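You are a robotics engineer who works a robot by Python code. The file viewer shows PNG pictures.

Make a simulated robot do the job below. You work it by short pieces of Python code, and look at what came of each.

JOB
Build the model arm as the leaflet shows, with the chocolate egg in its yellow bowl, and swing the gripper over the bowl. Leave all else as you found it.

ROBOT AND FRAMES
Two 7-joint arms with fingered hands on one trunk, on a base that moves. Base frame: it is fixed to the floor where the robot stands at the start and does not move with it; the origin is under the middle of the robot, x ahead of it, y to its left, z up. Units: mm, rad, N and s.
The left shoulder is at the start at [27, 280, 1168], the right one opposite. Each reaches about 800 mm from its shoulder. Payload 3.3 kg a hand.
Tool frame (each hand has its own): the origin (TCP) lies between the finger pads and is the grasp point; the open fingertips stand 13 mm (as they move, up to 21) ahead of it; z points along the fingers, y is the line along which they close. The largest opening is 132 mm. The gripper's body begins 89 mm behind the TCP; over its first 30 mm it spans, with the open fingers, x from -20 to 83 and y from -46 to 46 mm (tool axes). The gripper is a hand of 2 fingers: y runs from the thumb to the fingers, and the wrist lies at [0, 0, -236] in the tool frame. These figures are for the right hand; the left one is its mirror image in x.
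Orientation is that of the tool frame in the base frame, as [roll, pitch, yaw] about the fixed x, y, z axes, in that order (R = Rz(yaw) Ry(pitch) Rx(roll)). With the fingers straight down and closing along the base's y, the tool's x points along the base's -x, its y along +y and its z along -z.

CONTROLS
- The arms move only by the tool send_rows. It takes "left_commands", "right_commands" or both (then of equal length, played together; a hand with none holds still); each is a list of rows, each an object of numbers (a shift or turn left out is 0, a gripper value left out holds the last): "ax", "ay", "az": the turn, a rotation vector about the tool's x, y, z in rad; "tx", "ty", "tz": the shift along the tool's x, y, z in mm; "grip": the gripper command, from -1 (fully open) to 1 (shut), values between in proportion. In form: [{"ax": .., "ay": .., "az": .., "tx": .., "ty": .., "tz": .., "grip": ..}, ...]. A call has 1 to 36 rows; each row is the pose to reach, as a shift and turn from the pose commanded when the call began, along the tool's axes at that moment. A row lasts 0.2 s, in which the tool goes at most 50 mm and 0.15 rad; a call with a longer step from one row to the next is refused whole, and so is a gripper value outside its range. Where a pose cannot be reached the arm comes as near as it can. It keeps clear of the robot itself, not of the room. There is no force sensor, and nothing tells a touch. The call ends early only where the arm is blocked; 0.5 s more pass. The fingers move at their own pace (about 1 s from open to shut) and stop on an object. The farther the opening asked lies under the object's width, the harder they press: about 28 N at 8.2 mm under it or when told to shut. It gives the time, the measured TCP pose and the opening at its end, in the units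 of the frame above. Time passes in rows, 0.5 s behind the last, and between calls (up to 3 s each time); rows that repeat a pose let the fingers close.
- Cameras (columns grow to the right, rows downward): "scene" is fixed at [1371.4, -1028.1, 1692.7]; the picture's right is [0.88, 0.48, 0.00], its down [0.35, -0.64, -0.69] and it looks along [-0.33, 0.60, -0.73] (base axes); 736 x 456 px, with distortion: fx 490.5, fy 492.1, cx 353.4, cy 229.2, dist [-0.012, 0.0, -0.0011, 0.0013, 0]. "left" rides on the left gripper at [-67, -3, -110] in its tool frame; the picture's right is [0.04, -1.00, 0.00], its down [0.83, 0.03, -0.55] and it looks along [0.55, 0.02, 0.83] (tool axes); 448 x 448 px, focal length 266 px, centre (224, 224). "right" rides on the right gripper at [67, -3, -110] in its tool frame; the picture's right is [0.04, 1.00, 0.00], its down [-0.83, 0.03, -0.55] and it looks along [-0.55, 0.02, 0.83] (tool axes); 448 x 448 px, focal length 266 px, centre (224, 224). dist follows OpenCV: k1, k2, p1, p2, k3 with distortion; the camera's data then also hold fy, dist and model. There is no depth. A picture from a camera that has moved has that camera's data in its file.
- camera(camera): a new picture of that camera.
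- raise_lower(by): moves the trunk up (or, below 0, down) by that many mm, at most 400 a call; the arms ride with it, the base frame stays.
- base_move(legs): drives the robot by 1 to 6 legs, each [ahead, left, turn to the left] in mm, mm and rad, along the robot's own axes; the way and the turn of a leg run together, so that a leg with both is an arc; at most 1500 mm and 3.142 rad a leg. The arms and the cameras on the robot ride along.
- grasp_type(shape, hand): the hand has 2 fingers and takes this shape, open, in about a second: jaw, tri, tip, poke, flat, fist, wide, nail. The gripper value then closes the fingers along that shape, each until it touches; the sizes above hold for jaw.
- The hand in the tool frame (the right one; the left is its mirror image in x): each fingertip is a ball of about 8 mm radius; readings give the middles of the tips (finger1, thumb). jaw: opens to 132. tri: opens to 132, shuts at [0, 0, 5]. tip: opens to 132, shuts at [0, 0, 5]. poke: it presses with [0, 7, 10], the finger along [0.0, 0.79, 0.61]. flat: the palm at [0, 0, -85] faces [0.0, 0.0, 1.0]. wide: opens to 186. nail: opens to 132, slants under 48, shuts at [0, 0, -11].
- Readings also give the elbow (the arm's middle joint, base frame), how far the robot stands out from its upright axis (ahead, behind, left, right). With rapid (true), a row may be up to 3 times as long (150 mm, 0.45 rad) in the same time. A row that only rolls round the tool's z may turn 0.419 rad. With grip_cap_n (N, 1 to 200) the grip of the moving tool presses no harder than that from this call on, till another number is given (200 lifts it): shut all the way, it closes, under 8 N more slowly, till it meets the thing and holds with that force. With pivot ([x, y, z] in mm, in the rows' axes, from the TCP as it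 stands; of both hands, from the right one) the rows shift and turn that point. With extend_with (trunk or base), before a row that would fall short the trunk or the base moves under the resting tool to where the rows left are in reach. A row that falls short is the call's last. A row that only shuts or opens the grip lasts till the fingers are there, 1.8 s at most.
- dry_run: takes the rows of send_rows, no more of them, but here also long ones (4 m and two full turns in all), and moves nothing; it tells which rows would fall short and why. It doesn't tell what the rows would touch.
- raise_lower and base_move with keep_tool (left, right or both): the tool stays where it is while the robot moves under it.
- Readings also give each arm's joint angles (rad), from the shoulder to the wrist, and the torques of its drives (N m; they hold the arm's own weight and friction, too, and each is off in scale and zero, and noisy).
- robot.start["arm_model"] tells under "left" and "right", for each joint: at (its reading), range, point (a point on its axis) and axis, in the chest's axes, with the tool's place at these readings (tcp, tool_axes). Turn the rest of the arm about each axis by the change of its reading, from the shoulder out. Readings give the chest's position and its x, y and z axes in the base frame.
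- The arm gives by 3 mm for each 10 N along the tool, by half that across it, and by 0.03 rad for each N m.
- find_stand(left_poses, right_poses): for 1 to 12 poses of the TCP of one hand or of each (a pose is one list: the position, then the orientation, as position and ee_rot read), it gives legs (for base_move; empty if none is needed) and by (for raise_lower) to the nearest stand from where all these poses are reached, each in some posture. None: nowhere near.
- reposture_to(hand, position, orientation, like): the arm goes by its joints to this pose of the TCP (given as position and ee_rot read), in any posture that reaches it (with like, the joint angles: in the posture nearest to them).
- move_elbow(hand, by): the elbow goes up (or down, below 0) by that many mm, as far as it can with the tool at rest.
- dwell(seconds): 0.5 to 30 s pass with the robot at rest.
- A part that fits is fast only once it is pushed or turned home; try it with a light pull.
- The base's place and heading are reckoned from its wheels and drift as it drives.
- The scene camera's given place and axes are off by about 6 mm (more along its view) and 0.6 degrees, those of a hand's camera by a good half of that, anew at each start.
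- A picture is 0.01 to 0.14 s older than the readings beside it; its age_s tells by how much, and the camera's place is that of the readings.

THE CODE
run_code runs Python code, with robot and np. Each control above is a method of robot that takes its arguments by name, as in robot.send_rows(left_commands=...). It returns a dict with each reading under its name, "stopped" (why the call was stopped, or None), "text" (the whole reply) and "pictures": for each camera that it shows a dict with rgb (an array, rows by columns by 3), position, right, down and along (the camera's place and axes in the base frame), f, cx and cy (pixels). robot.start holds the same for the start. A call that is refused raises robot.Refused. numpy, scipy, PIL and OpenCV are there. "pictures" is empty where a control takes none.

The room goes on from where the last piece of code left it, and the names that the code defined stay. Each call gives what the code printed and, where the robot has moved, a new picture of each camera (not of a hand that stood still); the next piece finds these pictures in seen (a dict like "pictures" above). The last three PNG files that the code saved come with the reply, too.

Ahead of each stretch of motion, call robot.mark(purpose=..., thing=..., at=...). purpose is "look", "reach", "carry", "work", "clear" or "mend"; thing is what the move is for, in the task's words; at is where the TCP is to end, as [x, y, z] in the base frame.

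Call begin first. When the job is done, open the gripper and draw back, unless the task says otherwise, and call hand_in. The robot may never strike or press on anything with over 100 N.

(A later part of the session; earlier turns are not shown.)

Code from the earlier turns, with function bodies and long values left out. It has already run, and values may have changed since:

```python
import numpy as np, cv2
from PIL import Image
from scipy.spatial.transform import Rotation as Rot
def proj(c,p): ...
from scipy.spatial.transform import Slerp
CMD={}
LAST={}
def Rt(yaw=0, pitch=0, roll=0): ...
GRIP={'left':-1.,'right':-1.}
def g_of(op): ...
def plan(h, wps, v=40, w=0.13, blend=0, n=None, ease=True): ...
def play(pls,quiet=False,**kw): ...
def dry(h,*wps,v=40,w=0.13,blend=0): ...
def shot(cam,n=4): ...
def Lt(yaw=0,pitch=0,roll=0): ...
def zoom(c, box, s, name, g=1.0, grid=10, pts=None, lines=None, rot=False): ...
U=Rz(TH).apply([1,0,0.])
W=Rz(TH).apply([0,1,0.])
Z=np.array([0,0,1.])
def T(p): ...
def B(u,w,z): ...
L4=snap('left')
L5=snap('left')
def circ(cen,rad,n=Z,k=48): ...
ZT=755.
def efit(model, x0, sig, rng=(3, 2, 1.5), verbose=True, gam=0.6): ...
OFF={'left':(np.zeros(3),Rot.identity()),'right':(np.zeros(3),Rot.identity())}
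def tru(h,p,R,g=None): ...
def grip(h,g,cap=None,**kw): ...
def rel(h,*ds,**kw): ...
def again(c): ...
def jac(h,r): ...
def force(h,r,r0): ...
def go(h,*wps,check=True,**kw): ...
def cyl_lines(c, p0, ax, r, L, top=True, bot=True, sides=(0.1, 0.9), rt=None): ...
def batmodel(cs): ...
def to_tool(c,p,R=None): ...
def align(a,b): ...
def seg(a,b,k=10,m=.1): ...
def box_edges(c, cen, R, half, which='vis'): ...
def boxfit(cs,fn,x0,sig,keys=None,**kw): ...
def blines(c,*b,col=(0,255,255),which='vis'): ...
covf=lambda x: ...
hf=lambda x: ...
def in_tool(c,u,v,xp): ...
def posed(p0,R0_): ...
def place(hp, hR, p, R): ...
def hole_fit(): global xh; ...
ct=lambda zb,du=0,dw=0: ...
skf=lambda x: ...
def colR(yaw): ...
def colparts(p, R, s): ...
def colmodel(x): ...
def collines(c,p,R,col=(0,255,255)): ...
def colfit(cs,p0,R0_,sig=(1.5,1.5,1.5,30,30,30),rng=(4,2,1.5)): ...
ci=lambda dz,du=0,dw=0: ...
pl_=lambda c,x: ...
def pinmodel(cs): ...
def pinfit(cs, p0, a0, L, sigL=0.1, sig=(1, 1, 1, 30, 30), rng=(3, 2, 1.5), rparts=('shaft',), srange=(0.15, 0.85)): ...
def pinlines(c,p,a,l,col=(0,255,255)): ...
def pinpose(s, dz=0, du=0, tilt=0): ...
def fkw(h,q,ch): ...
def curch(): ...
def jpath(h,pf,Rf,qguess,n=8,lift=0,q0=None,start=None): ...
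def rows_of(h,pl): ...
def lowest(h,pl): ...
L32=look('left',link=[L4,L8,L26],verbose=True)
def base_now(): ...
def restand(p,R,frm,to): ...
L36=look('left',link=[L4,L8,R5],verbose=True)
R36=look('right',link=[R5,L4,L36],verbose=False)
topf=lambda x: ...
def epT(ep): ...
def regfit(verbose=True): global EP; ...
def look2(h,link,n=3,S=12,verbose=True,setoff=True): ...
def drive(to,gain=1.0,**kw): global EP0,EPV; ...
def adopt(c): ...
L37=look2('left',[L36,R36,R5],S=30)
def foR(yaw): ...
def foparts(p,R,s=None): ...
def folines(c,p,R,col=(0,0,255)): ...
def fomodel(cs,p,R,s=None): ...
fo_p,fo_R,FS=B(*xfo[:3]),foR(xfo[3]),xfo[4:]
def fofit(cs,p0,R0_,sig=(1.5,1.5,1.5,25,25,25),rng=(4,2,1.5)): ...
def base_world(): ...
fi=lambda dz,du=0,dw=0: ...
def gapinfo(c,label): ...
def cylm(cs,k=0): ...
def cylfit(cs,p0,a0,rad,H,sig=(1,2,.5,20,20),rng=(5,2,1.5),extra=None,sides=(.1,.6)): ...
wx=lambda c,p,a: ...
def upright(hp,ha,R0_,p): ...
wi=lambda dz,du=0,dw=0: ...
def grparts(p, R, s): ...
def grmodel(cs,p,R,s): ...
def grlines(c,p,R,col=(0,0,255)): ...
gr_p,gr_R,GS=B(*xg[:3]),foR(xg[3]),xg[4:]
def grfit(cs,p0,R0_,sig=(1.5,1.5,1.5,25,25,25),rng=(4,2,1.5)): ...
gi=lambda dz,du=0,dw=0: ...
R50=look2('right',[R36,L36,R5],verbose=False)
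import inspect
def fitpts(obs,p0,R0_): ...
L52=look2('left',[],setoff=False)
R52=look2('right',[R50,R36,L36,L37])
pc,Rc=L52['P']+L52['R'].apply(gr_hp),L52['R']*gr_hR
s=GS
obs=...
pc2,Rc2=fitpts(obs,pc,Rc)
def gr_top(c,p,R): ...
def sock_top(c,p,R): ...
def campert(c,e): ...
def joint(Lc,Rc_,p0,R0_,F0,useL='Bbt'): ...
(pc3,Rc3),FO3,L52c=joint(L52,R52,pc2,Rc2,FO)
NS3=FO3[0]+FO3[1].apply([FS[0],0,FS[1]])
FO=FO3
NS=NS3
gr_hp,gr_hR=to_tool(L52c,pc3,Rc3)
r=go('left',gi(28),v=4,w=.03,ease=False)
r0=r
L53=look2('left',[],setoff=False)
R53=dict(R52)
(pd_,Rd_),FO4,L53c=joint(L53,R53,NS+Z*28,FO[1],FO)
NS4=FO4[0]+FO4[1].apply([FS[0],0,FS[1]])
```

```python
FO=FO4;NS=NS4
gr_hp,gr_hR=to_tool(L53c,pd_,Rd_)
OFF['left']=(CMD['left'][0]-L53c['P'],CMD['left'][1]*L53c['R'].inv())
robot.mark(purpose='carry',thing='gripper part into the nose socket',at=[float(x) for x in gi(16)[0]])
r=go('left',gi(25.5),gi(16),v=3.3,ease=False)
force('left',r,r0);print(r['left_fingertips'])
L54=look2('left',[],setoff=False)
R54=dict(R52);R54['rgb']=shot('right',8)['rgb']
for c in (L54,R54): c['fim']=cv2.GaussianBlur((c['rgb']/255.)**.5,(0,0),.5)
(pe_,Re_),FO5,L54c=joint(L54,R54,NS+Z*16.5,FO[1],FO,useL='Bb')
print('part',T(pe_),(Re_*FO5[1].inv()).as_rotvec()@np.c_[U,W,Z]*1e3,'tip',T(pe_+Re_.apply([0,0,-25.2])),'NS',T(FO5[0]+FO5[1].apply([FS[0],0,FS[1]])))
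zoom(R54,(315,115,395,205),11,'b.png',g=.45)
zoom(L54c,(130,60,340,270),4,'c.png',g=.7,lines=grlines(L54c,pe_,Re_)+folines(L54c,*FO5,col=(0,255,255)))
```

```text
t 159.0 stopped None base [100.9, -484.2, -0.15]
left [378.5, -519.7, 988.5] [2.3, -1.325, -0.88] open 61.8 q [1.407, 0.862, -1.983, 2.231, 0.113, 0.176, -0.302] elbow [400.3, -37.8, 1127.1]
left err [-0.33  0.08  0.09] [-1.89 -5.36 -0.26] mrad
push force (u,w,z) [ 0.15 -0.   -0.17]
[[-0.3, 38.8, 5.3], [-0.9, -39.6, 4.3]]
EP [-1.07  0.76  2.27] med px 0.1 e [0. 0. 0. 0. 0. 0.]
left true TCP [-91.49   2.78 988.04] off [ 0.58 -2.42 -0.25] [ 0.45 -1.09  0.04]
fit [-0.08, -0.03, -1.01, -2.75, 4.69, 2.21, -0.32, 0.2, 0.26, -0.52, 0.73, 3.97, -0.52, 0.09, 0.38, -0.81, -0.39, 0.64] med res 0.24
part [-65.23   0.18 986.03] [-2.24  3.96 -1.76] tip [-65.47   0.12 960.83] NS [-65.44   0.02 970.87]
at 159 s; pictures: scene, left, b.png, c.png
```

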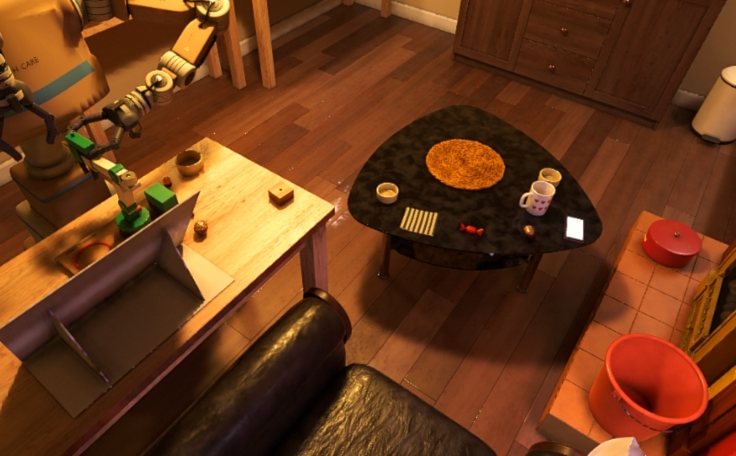

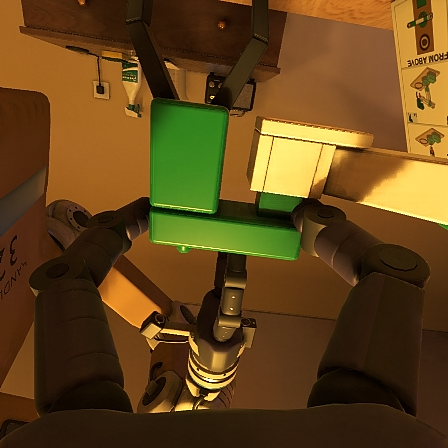

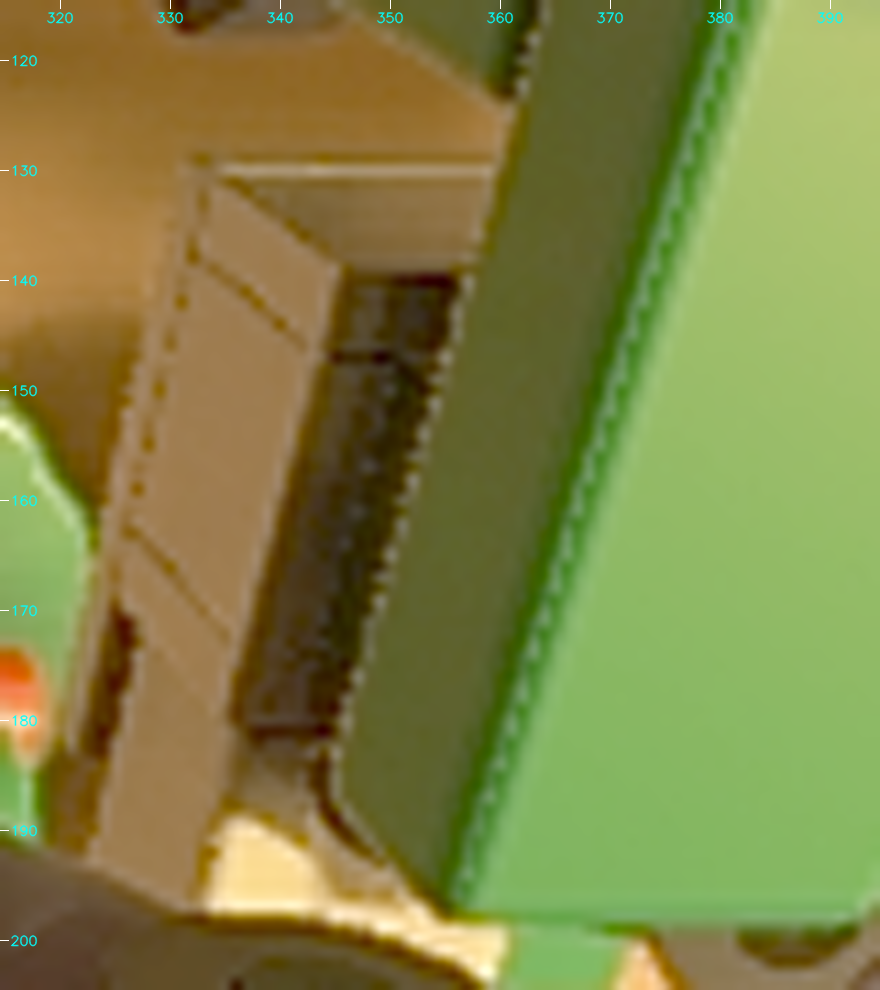

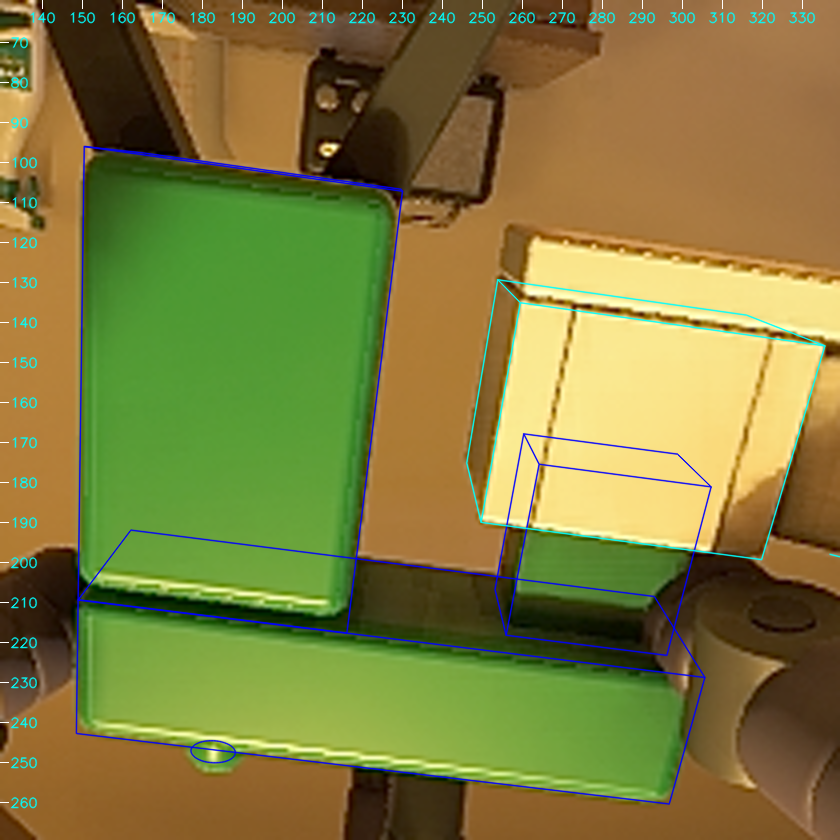

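```python
yawF=float(np.arctan2(FO5[1].apply([1,0,0])@W,FO5[1].apply([1,0,0])@U));print(yawF)
Rg=Rt(yawF,0,0)
wp1=tru('right',B(-68,-25,1046),Rg,g_of(46));wp2=tru('right',B(-68,0.1,1030),Rg,g_of(46));wp3=tru('right',B(-68,0.1,1000),Rg,g_of(46))
dry('right',wp1,wp2,wp3,v=25,blend=.5)
print(LAST['r']['right_fingertips'])
```

```text
0.028556984531769632
every row is in reach
right fingertips at the last pose, as now bent (base frame): [[406.0, -491.0, 995.0], [397.0, -561.0, 995.0]]
[[0.2, 34.7, 5.2], [-0.9, -35.6, 3.9]]
at 159 s; pictures: scene
```

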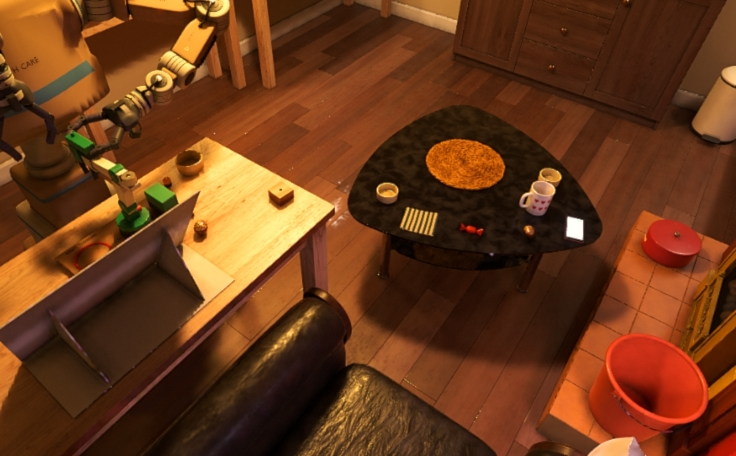

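```python
robot.mark(purpose='reach',thing='gripper part, by its bar over the tenon',at=[float(x) for x in wp3[0]])
r=go('right',wp1,wp2,wp3,v=22,blend=.5)
force('left',r,r0)
R55=look2('right',[R52,L36,L37])
print([T(R55['P']+R55['R'].apply(t)) for t in R55['tips']])
L55=again(L54c)
zoom(R55,(124,100,324,300),4,'a.png',g=.6,lines=grlines(R55,pe_,Re_,col=(255,255,0)))
zoom(L55,(130,100,340,310),4,'b.png',g=.6)
```

```text
t 161.1 stopped None base [100.9, -484.2, -0.15]
right [402.0, -525.5, 998.0] [3.138, 0.0, 3.018] open 47.0 q [2.327, -0.175, -1.874, 1.695, -1.025, 0.648, 1.918] elbow [313.4, -717.8, 1358.0]
right err [ 0.68  0.72 -1.47] [-1.48 -1.25 -3.12] mrad
push force (u,w,z) [0.15 1.62 0.39]
m 51 m 109 m 71 EP [-1.05  0.74  2.35] med px 0.09 e [ 0.16 -0.18  0.78 -1.95  0.04  1.08]
right true TCP [-67.86   0.19 999.51] off [ 0.41 -1.34 -0.04] [ 4.36  1.98 -0.08]
[array([-68.78,  31.28, 995.33]), array([-67.11, -31.5 , 994.98])]
at 161 s; pictures: scene, right, a.png, b.png
```

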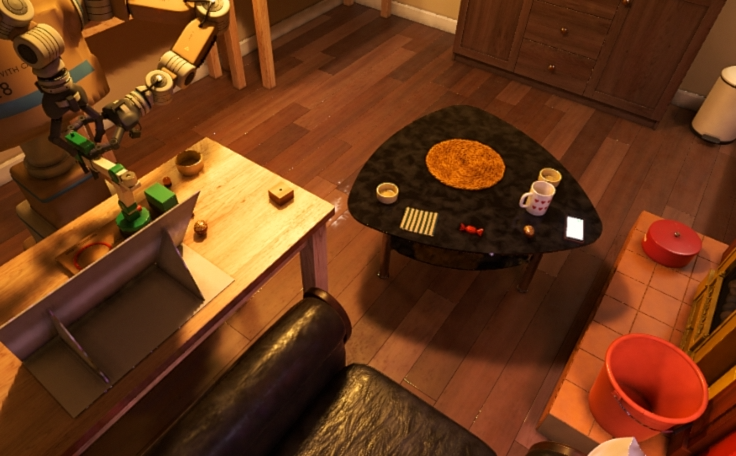

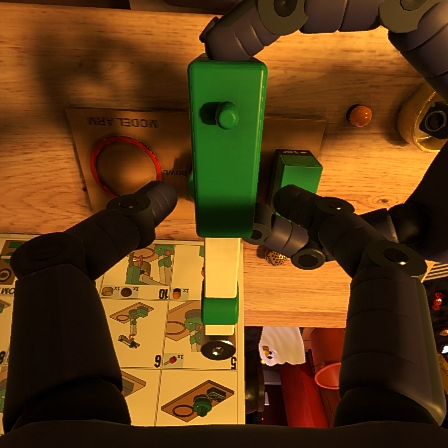

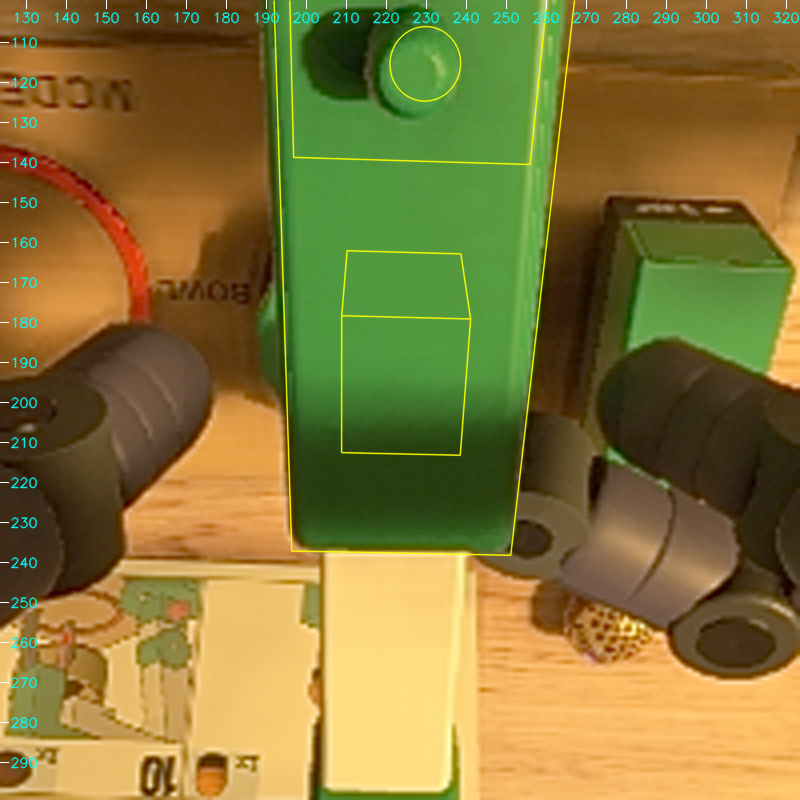

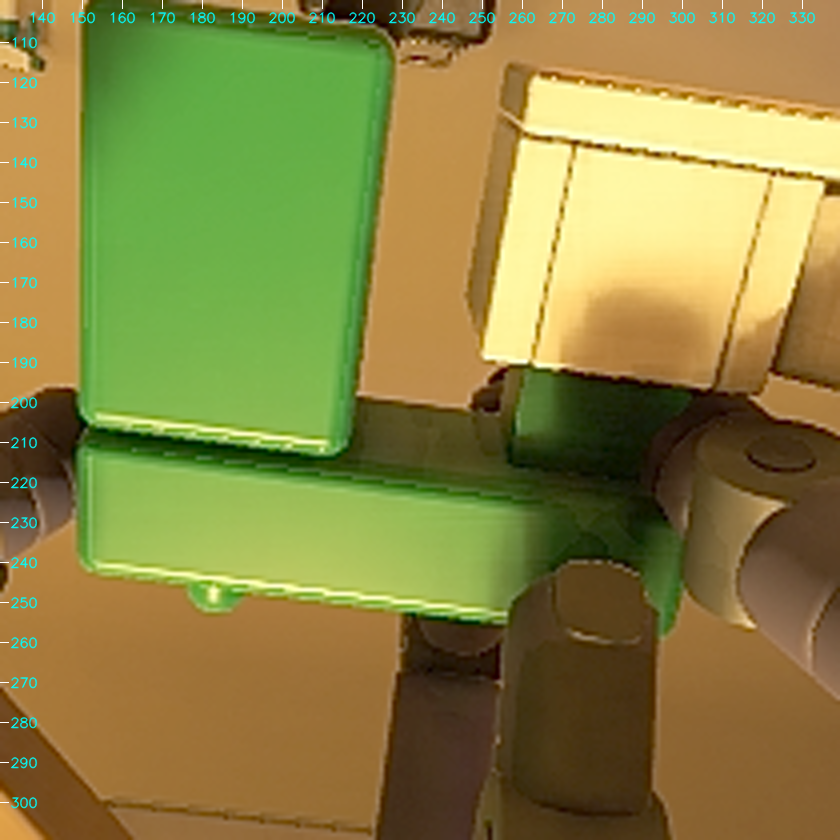

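```python
r=grip('right',1,26)
assert 20<r['right_opening']<28
robot.mark(purpose='clear',thing='gripper part',at=[float(x) for x in CMD['left'][0]+W*50+Z*6])
p,R=CMD['left'];g=g_of(82)
r=play({'left':[(p,R,g)]})
r=go('left',(p+Z*1.5+W*8,R,g),(p+Z*6+W*50,R,g),v=14,ease=False);r0=r
L56=look2('left',[],setoff=False)
zoom(L56,(130,60,340,270),4,'b.png',g=.6)
```

```text
t 162.5 stopped None base [100.9, -484.2, -0.15]
right [402.8, -526.1, 998.9] [3.136, 0.0, 3.02] open 24.8 q [2.327, -0.171, -1.874, 1.696, -1.025, 0.648, 1.916] elbow [308.1, -723.3, 1357.2]
right err [ 1.48  0.12 -0.57] [ 0.5  -1.49 -1.12] mrad
tips [[-0.4, 18.7, 4.6], [0.0, -20.8, 3.8]]
t 163.5 stopped None base [100.9, -484.2, -0.15]
left [378.9, -519.6, 988.6] [2.303, -1.324, -0.884] open 81.5 q [1.407, 0.86, -1.983, 2.231, 0.113, 0.175, -0.302] elbow [399.4, -37.0, 1126.0]
left err [0.07 0.18 0.19] [-0.66 -5.29 -1.36] mrad
t 164.7 stopped None base [100.9, -484.2, -0.15]
left [385.6, -470.7, 995.1] [2.305, -1.324, -0.883] open 82.0 q [1.445, 1.044, -1.991, 2.257, 0.058, 0.325, -0.316] elbow [364.2, -1.3, 1139.3]
left err [-0.55 -0.38  0.69] [-0.34 -5.67  1.58] mrad
EP [-1.05  0.74  2.35] med px 0.09 e [0. 0. 0. 0. 0. 0.]
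left true TCP [-91.91  51.69 994.83] off [ 0.58 -2.42 -0.25] [ 0.45 -1.09  0.04]
at 165 s; pictures: scene, right, left, b.png
```

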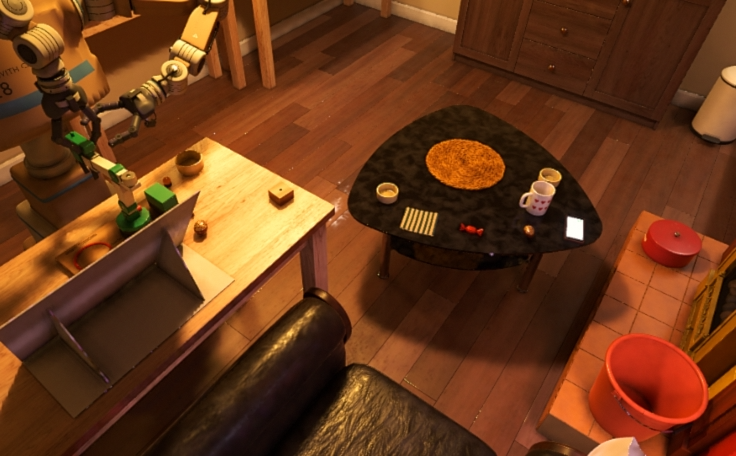

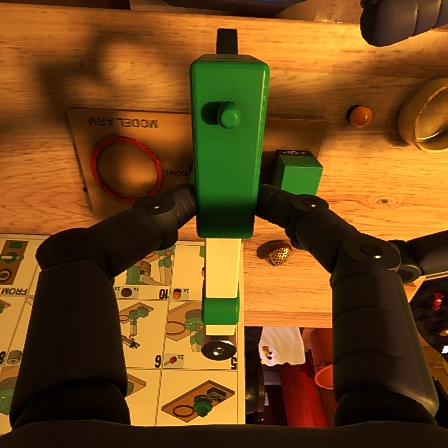

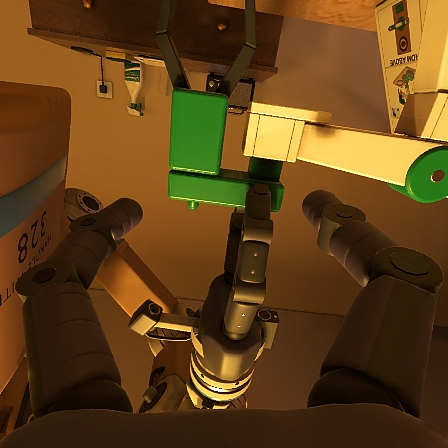

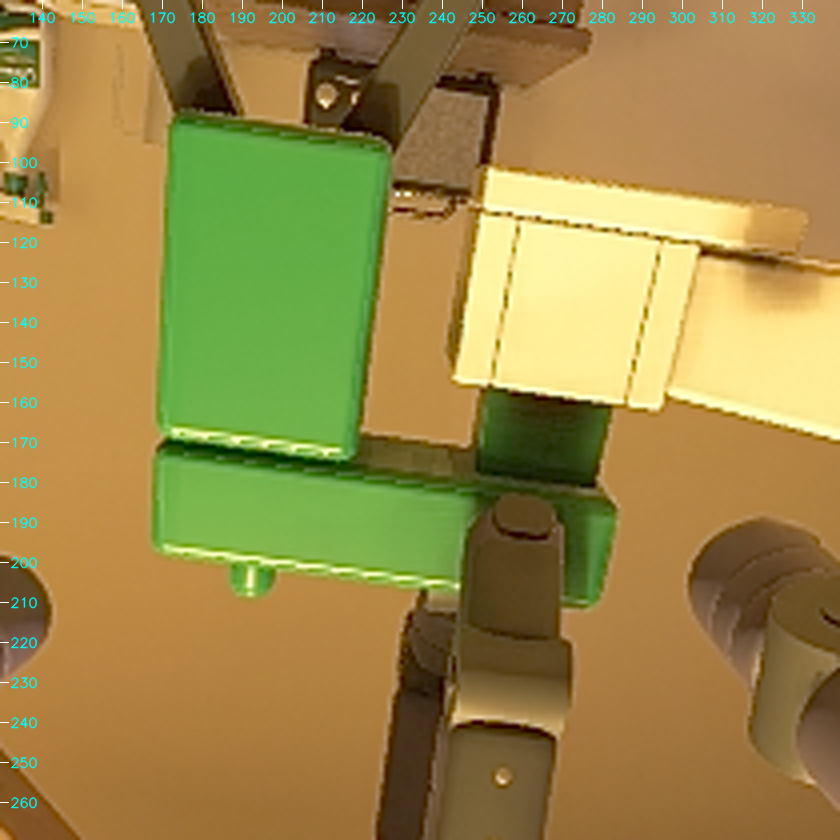

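```python
pR0,RR0=CMD['right']
robot.mark(purpose='work',thing='press the gripper part home',at=[float(x) for x in pR0-Z*17])
r=rel('right',(0,0,-17),v=4.3,ease=False)
force('right',r,r0);print(r['right_fingertips'],T(np.array(r['right_position'])))
L57=again(L56)
zoom(L57,(150,60,340,250),4.5,'b.png',g=.6)
```

```text
t 166.0 stopped None base [100.9, -484.2, -0.15]
right [400.9, -525.5, 983.6] [3.136, 0.0, 3.02] open 25.2 q [2.288, -0.178, -1.887, 1.709, -1.016, 0.604, 1.927] elbow [316.6, -720.5, 1347.9]
right err [-0.42  0.72  1.13] [ 0.5  -1.49 -1.12] mrad
push force (u,w,z) [ 2.25  0.26 -6.77]
[[0.6, 19.1, 5.3], [-0.3, -19.7, 3.0]] [-67.77  -0.43 983.6 ]
at 166 s; pictures: scene, right, b.png
```

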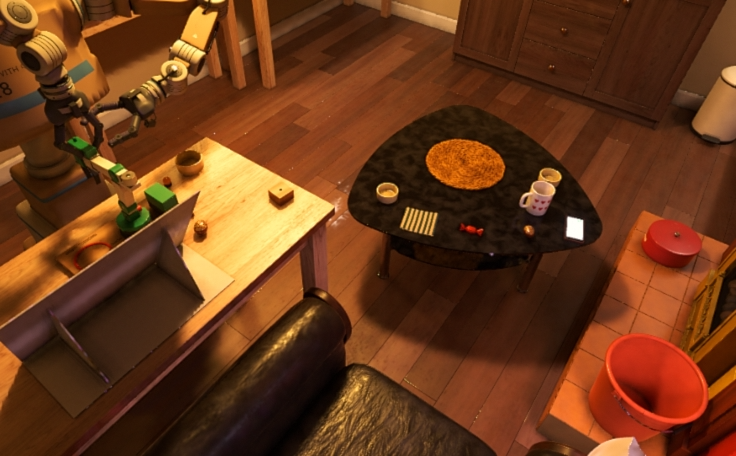

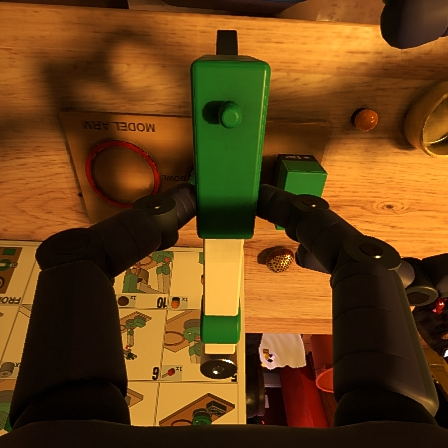

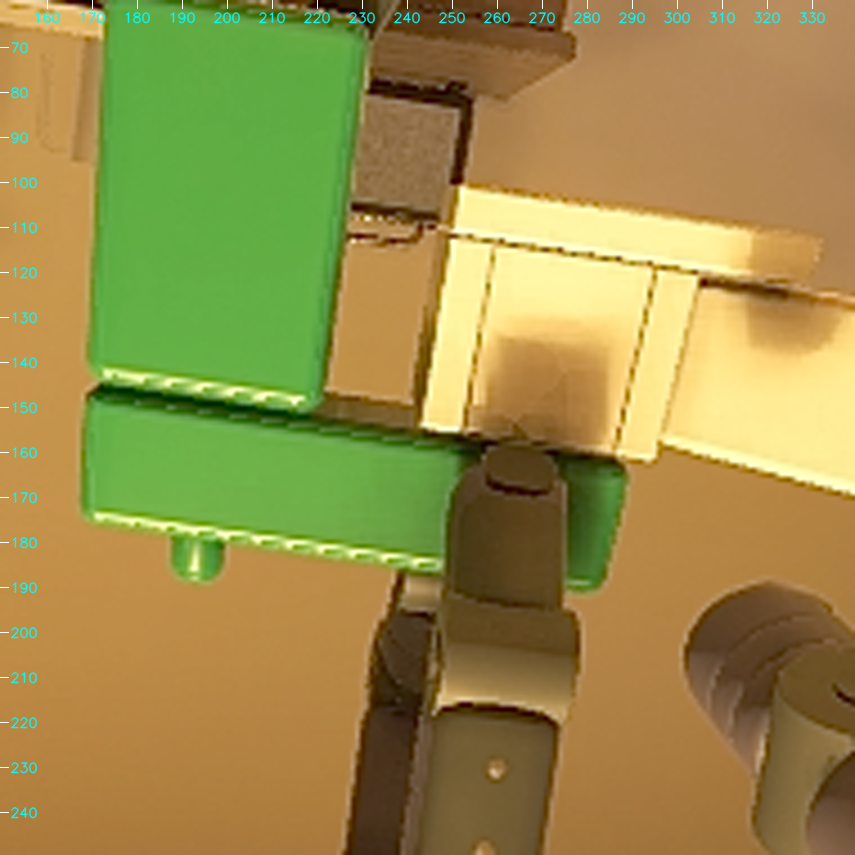

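```python
r=rel('right',(0,0,-2),v=2,ease=False)
force('right',r,r0);print(r['right_fingertips'],T(np.array(r['right_position'])))
L58=again(L56)
zoom(L58,(210,100,320,200),8,'a.png',g=.6)
zoom(L57,(210,100,320,200),8,'b.png',g=.6)
```

```text
t 166.4 stopped None base [100.9, -484.2, -0.15]
right [400.9, -525.5, 983.3] [3.136, 0.0, 3.02] open 25.7 q [2.288, -0.176, -1.887, 1.709, -1.016, 0.602, 1.927] elbow [316.6, -720.5, 1347.9]
right err [-0.42  0.72  2.83] [ 0.5  -1.49 -1.12] mrad
push force (u,w,z) [  3.06   1.08 -11.54]
[[0.3, 18.8, 4.6], [-0.3, -19.7, 3.0]] [-67.77  -0.43 983.3 ]
at 166 s; pictures: scene, a.png, b.png
```

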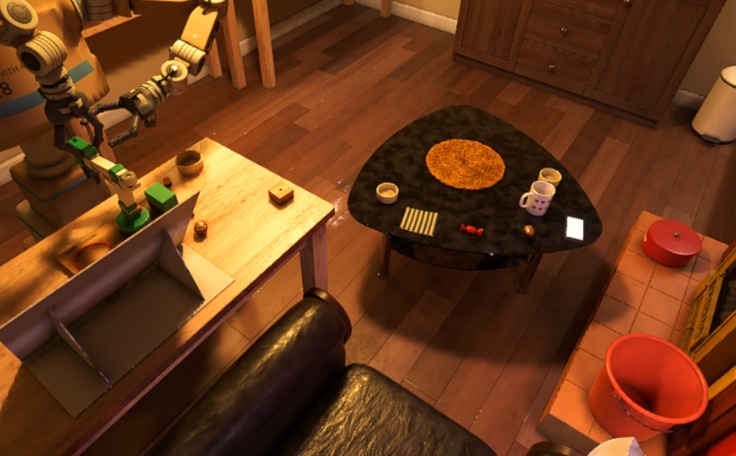

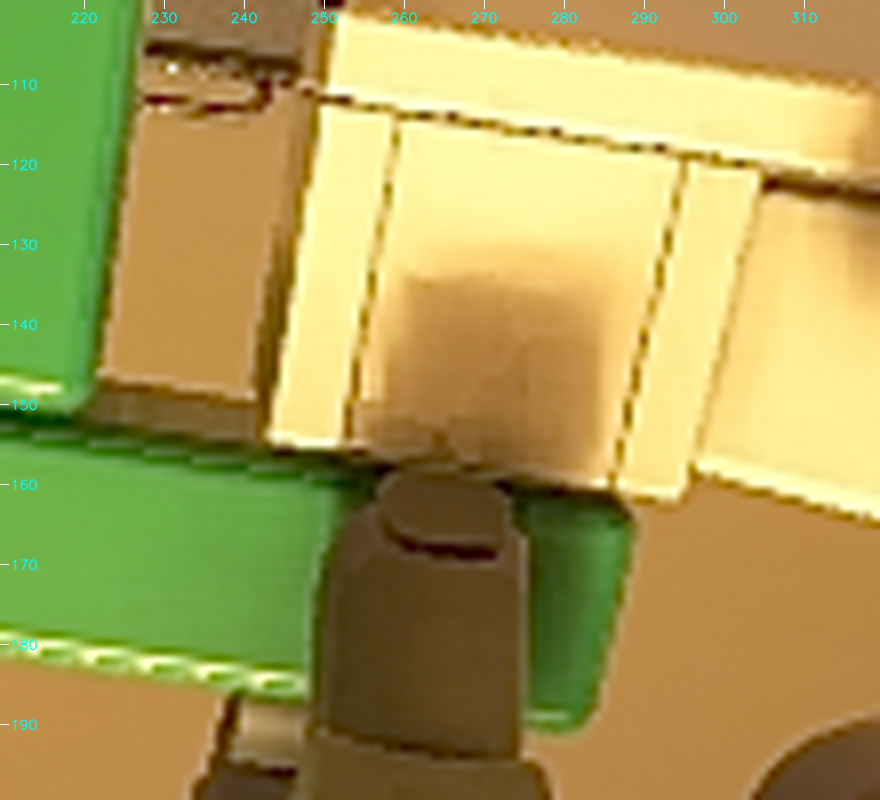

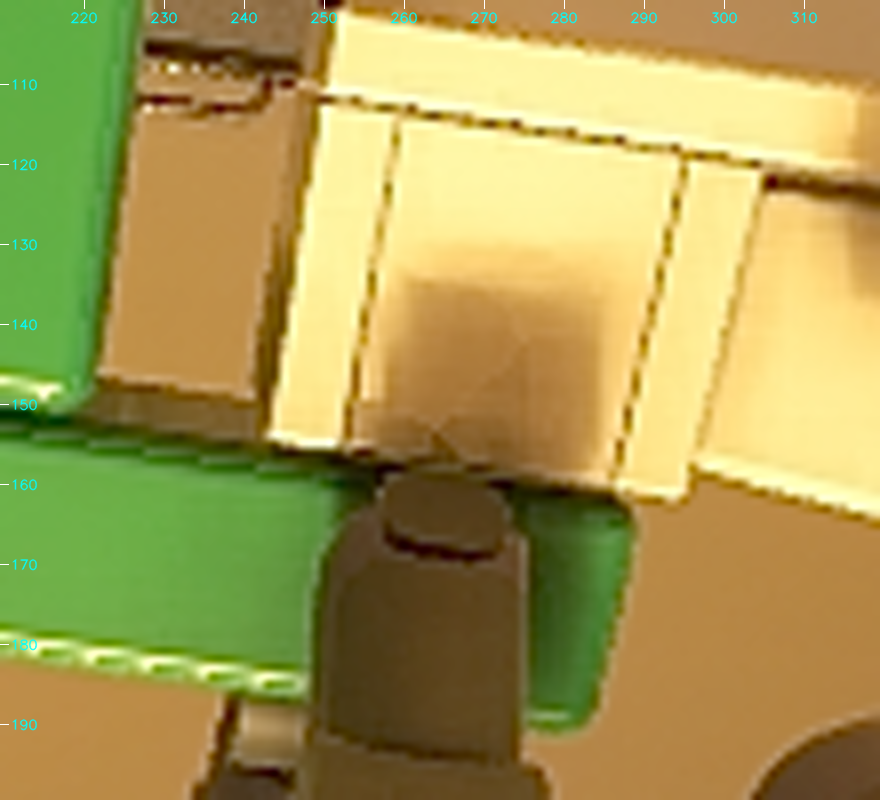

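```python
robot.mark(purpose='work',thing='light pull on the gripper part',at=[float(x) for x in CMD['right'][0]+Z*6])
r=rel('right',(0,0,6),v=3,ease=False)
force('right',r,r0);print(r['right_fingertips'],T(np.array(r['right_position'])))
L59=again(L56)
zoom(L59,(210,100,320,200),8,'a.png',g=.6)
```

```text
t 167.0 stopped None base [100.9, -484.2, -0.15]
right [401.2, -524.9, 984.1] [3.138, -0.001, 3.02] open 25.5 q [2.292, -0.176, -1.883, 1.707, -1.019, 0.607, 1.925] elbow [314.6, -721.2, 1350.7]
right err [-0.12  1.32 -2.37] [-1.36 -0.26 -1.12] mrad
push force (u,w,z) [ 1.36 -0.01  3.92]
[[0.3, 19.0, 4.8], [-0.3, -19.7, 3.0]] [-67.56   0.21 984.1 ]
at 167 s; pictures: scene, a.png
```

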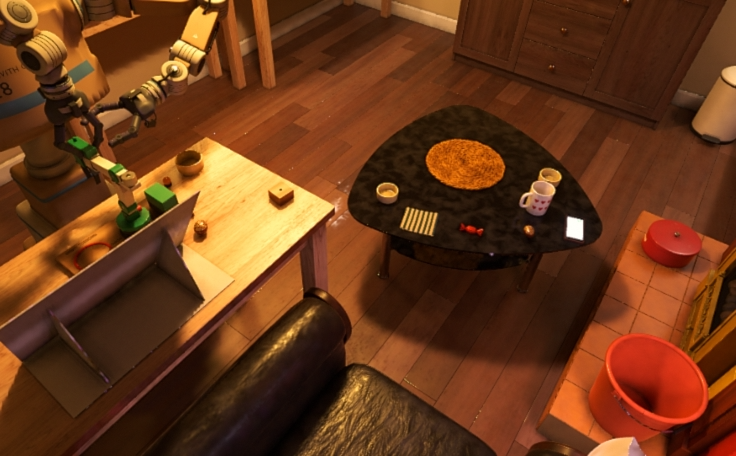

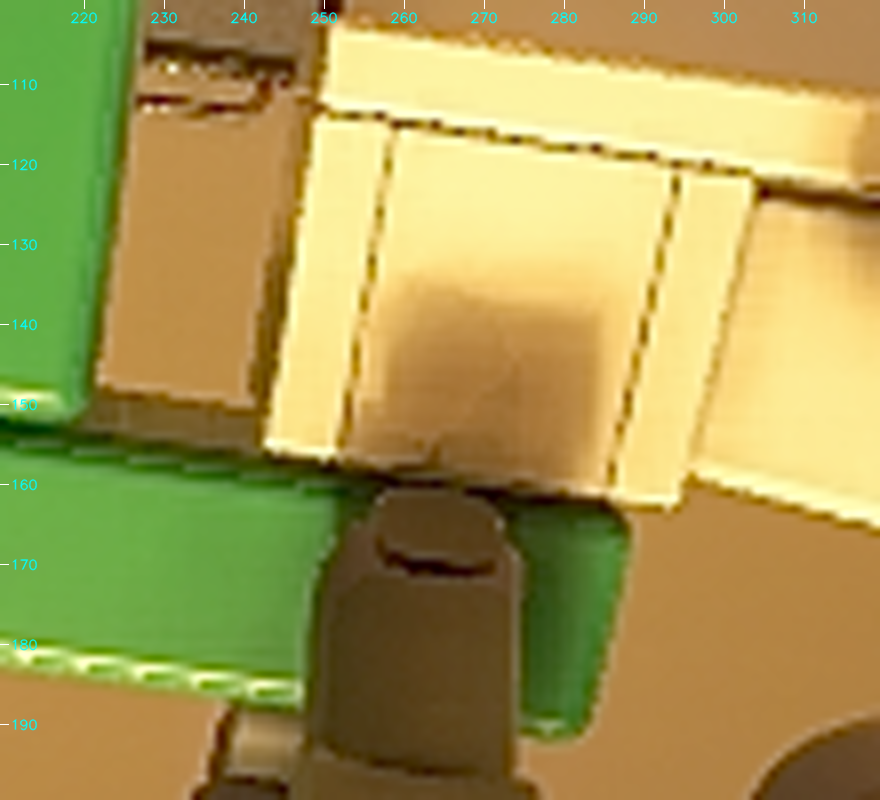

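```python
views={k:v for k,v in globals().items() if isinstance(v,dict) and 'rgb' in v and 'position' in v and k[0] in 'LR' and k[1:].isdigit()}
def vis(P,maxd=420,m=25):
    out=[]
    for k,c in views.items():
        d=(P-c['position'])@c['along']
        if d<20: continue
        q=proj(c,P)
        if m<q[0]<448-m and m<q[1]<420 and d<maxd: out.append((round(float(d)),k))
    return sorted(out)
def montage(P,keys,half,name,g=.6,lines=None,sz=280,cols=4):
    ims=[]
    for k in keys:
        c=views[k] if isinstance(k,str) else k;d=(P-c['position'])@c['along'];q=proj(c,P);h=int(266*half/d)+1
        x0,y0=int(q[0]-h),int(q[1]-h)
        zoom(c,(max(x0,0),max(y0,0),x0+2*h,y0+2*h),sz/(2*h),'/tmp/z.png',g=g,grid=20,lines=lines(c) if lines else None)
        im=np.array(Image.open('/tmp/z.png'));o=np.zeros((sz,sz,3),np.uint8);o[:min(sz,im.shape[0]),:min(sz,im.shape[1])]=im[:sz,:sz];cv2.putText(o,k if isinstance(k,str) else '',(sz-50,sz-8),0,.6,(255,255,255),2);ims.append(o)
    while len(ims)%cols: ims.append(np.zeros((sz,sz,3),np.uint8))
    Image.fromarray(np.vstack([np.hstack(ims[i:i+cols]) for i in range(0,len(ims),cols)])).save(name)
Pb=B(-75,162,775);v=vis(Pb);print(v)
montage(Pb,[k for _,k in v][:16],32,'a.png')
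```

```text
[(116, 'L16'), (154, 'L32'), (186, 'L5'), (219, 'L1'), (243, 'L3'), (247, 'L4'), (285, 'R0'), (302, 'L36'), (313, 'R55'), (356, 'R52'), (356, 'R53'), (356, 'R54'), (366, 'R10'), (366, 'R11'), (366, 'R26'), (366, 'R27'), (366, 'R8'), (366, 'R9'), (367, 'R15'), (367, 'R21'), (367, 'R28'), (367, 'R29'), (367, 'R31'), (367, 'R32'), (367, 'R33'), (367, 'R35'), (367, 'R5'), (368, 'R14'), (368, 'R16'), (368, 'R17'), (368, 'R18'), (368, 'R22')]
at 167 s; pictures: z.png, a.png
```

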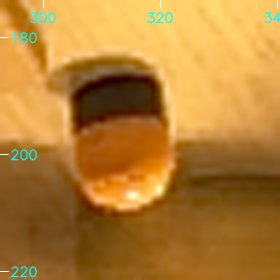

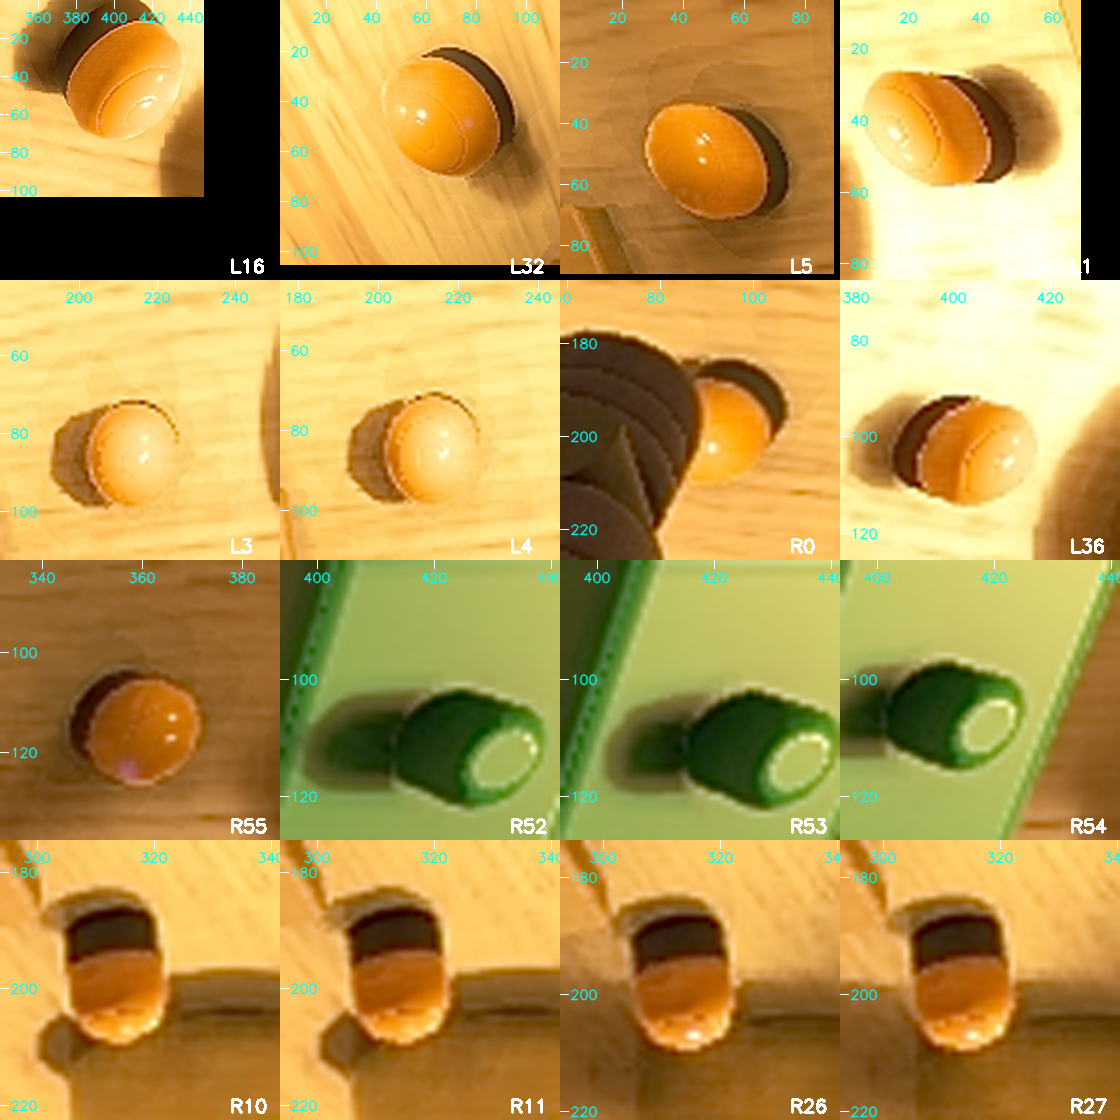

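```python
src=inspect.getsource(montage).replace('/tmp/z.png','/tmp/z.bmp');exec(src)
def bea_lines(c,p,a,s,bot=True):
    # s: base radius, base height, orange radius, orange top, total height
    out=cyl_lines(c,p,a,s[0],s[1],top=False,bot=bot,sides=(.25,.75))+cyl_lines(c,p+a*s[1],a,s[2],s[3]-s[1],top=False,sides=(.15,.8))
    return out
cs=[views[k] for k in ('L32','L5','L36','R55','R10','L16')]
x=efit(lambda x:sum([bea_lines(c,B(x[0],x[1],ZT),Z,x[2:]) for c in cs],[]),[-75,163,10.5,9,11,22],[5,5,2,3,2,.1],rng=(5,3,2,1.5))
BS=x[2:];BP=B(x[0],x[1],ZT)
montage(BP+Z*14,cs,26,'a.png',cols=3,sz=330,lines=lambda c:[l for _,l in bea_lines(c,BP,Z,BS)]+[circ(BP+Z*22,10.5),circ(BP+Z*28,5),np.array([BP+Z*20,BP+Z*30])])
```

```text
fit [-69.34, 163.2, 10.46, 11.46, 11.09, 22.0] med res 0.16
at 167 s; pictures: a.png
```

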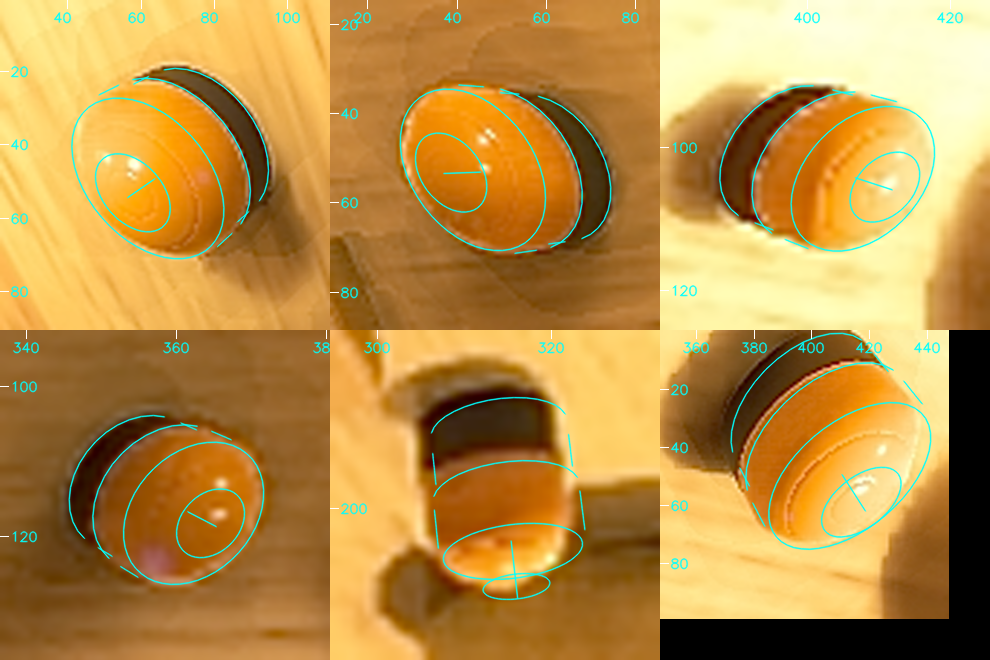

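```python
p,R=CMD['right']
robot.mark(purpose='clear',thing='gripper part',at=[float(x) for x in p+Z*40])
r=play({'right':[(p-Z*2.5,R,GRIP['right']),(p-Z*2.5,R,g_of(48))]},quiet=True)
print(r['right_opening'])
L60=again(L56);R60=look2('right',[R55,L36,L37])
Rob=Rt(1.5,0.4,0)
pl_r=plan('right',[(p+Z*36,R,g_of(48)),(B(-75,-50,1030),Rt(.6,.15,0),g_of(70)),(B(-85,-120,1012),Rob,g_of(80))],v=25,w=.13,blend=.6)
OFF['left']=(np.zeros(3),Rot.identity())
RLb=Lt(-.6,0,0)
pl_l=plan('left',[(B(-85,110,930),Slerp([0,1],Rot.concatenate([CMD['left'][1],RLb]))(.5),g_of(60)),(BP+Z*62,RLb,g_of(44))],v=35,w=.13,blend=1.5)
print(len(pl_l),len(pl_r))
def dry2(pl_l,pl_r):
    N=max(len(pl_l),len(pl_r))
    t=robot.dry_run(left_commands=rows_of('left',pl_l+[pl_l[-1]]*(N-len(pl_l))),right_commands=rows_of('right',pl_r+[pl_r[-1]]*(N-len(pl_r))))['text'];print(t);return 'every row is in reach' in t
dry2(pl_l,pl_r)
```

```text
right err [ 0.68  2.42 -0.67] [-1.48 -1.25 -1.12] mrad
47.2
m 124 m 109 m 59 EP [-1.01  0.68  2.39] med px 0.09 e [ 0.6  -0.85  0.54 -1.65  0.69  0.12]
right true TCP [-67.81   0.33 984.11] off [ 0.34 -1.48 -0.14] [ 3.91  1.04 -1.08]
14 15
every row is in reach
left fingertips at the last pose, as now bent (base frame): [[390.0, -401.0, 817.0], [458.0, -327.0, 818.0]]
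right fingertips at the last pose, as now bent (base frame): [[336.0, -632.0, 1007.0], [398.0, -646.0, 1007.0]]
at 168 s; pictures: scene, right
```

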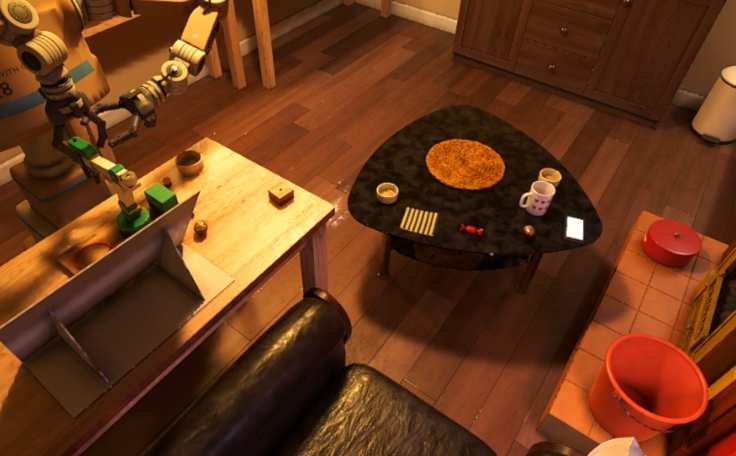

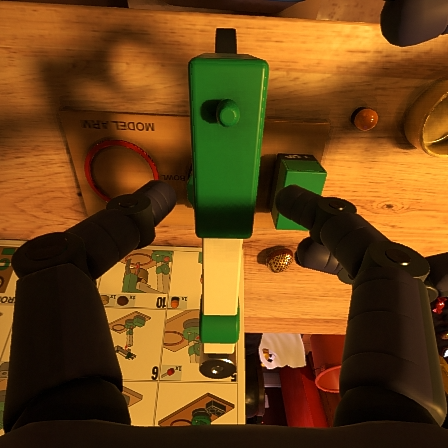

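```python
for q in pl_r[:7]: print(T(q[0]),T(q[0]+q[1].apply([0,35,4.5])))
print([T(q[0]).round(0).tolist() for q in pl_l])
ok=all(T(q[0])[2]>1014 or abs(T(q[0])[1]+1.5)<4 for q in pl_r[:7]);print(ok)
if ok:
    robot.mark(purpose='reach',thing='orange beacon',at=[float(x) for x in pl_l[-1][0]])
    r=play({'left':pl_l,'right':pl_r})
    L61=look2('left',[L4,L5,L36,L32],S=20)
    R61=look2('right',[R50,R36,L36,L4],S=20)
    zoom(L61,(124,60,324,260),4,'a.png',g=.7,lines=[l for _,l in bea_lines(L61,BP,Z,BS)])
```

```text
[-67.25  -1.08 995.82] [-68.18  33.93 991.49]
[ -67.44   -2.3  1016.84] [ -68.38   32.71 1012.51]
[ -68.66   -9.98 1023.84] [ -73.11   24.79 1019.71]
[ -70.27  -20.15 1025.41] [ -78.7    13.88 1021.38]
[ -71.88  -30.32 1026.97] [ -84.16    2.51 1022.93]
[ -73.49  -40.49 1028.54] [ -89.46   -9.31 1024.34]
[ -75.04  -50.47 1029.27] [ -94.47  -21.35 1024.85]
[[-90.0, 56.0, 989.0], [-89.0, 65.0, 980.0], [-88.0, 74.0, 970.0], [-88.0, 83.0, 960.0], [-87.0, 92.0, 950.0], [-86.0, 101.0, 939.0], [-84.0, 110.0, 927.0], [-82.0, 118.0, 913.0], [-80.0, 126.0, 897.0], [-78.0, 135.0, 880.0], [-75.0, 143.0, 863.0], [-73.0, 151.0, 847.0], [-71.0, 159.0, 830.0], [-69.0, 163.0, 822.0]]
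True
t 172.5 stopped None base [100.9, -484.2, -0.15]
left [424.6, -363.5, 821.8] [3.141, -0.002, -0.75] open 44.6 q [1.878, 0.262, -2.169, 2.119, -0.986, -0.031, 1.164] elbow [450.3, -198.7, 1239.5]
right [367.8, -639.9, 1011.5] [-3.139, 0.399, -1.791] open 79.1 q [2.381, 0.618, -1.997, 2.363, -0.747, 0.351, 0.379] elbow [249.6, -939.7, 1341.8]
left err [ 1.29 -0.1   0.01] [-1.8  -1.06 -3.  ] mrad
right err [ 1.46  1.36 -0.5 ] [-1.5  -2.11 -3.42] mrad
m 66 m 20 m 37 m 29 EP [-1.09  0.67  2.39] med px 0.09 e [-1.21 -0.16 -0.21 -0.1  -0.07 -0.75]
m 67 m 21 m 37 m 35 EP [-1.09  0.67  2.4 ] med px 0.09 e [-1.23 -0.2  -0.2   0.18 -0.08 -0.61]
left true TCP [-70.91 162.71 821.81] off [ 1.63  0.26 -0.02] [1.4  1.04 1.49]
m 67 m 39 m 65 m 46 EP [-1.1   0.63  2.4 ] med px 0.09 e [-0.26 -0.71  0.69  0.19 -0.59 -0.23]
m 54 m 38 m 67 m 47 EP [-1.11  0.63  2.38] med px 0.09 e [-0.28 -0.65  0.62  0.19 -0.62 -0.39]
right true TCP [ -84.79 -119.33 1012.85] off [-0.31 -0.63 -0.85] [0.46 3.36 0.65]
at 173 s; pictures: scene, right, left, a.png
```

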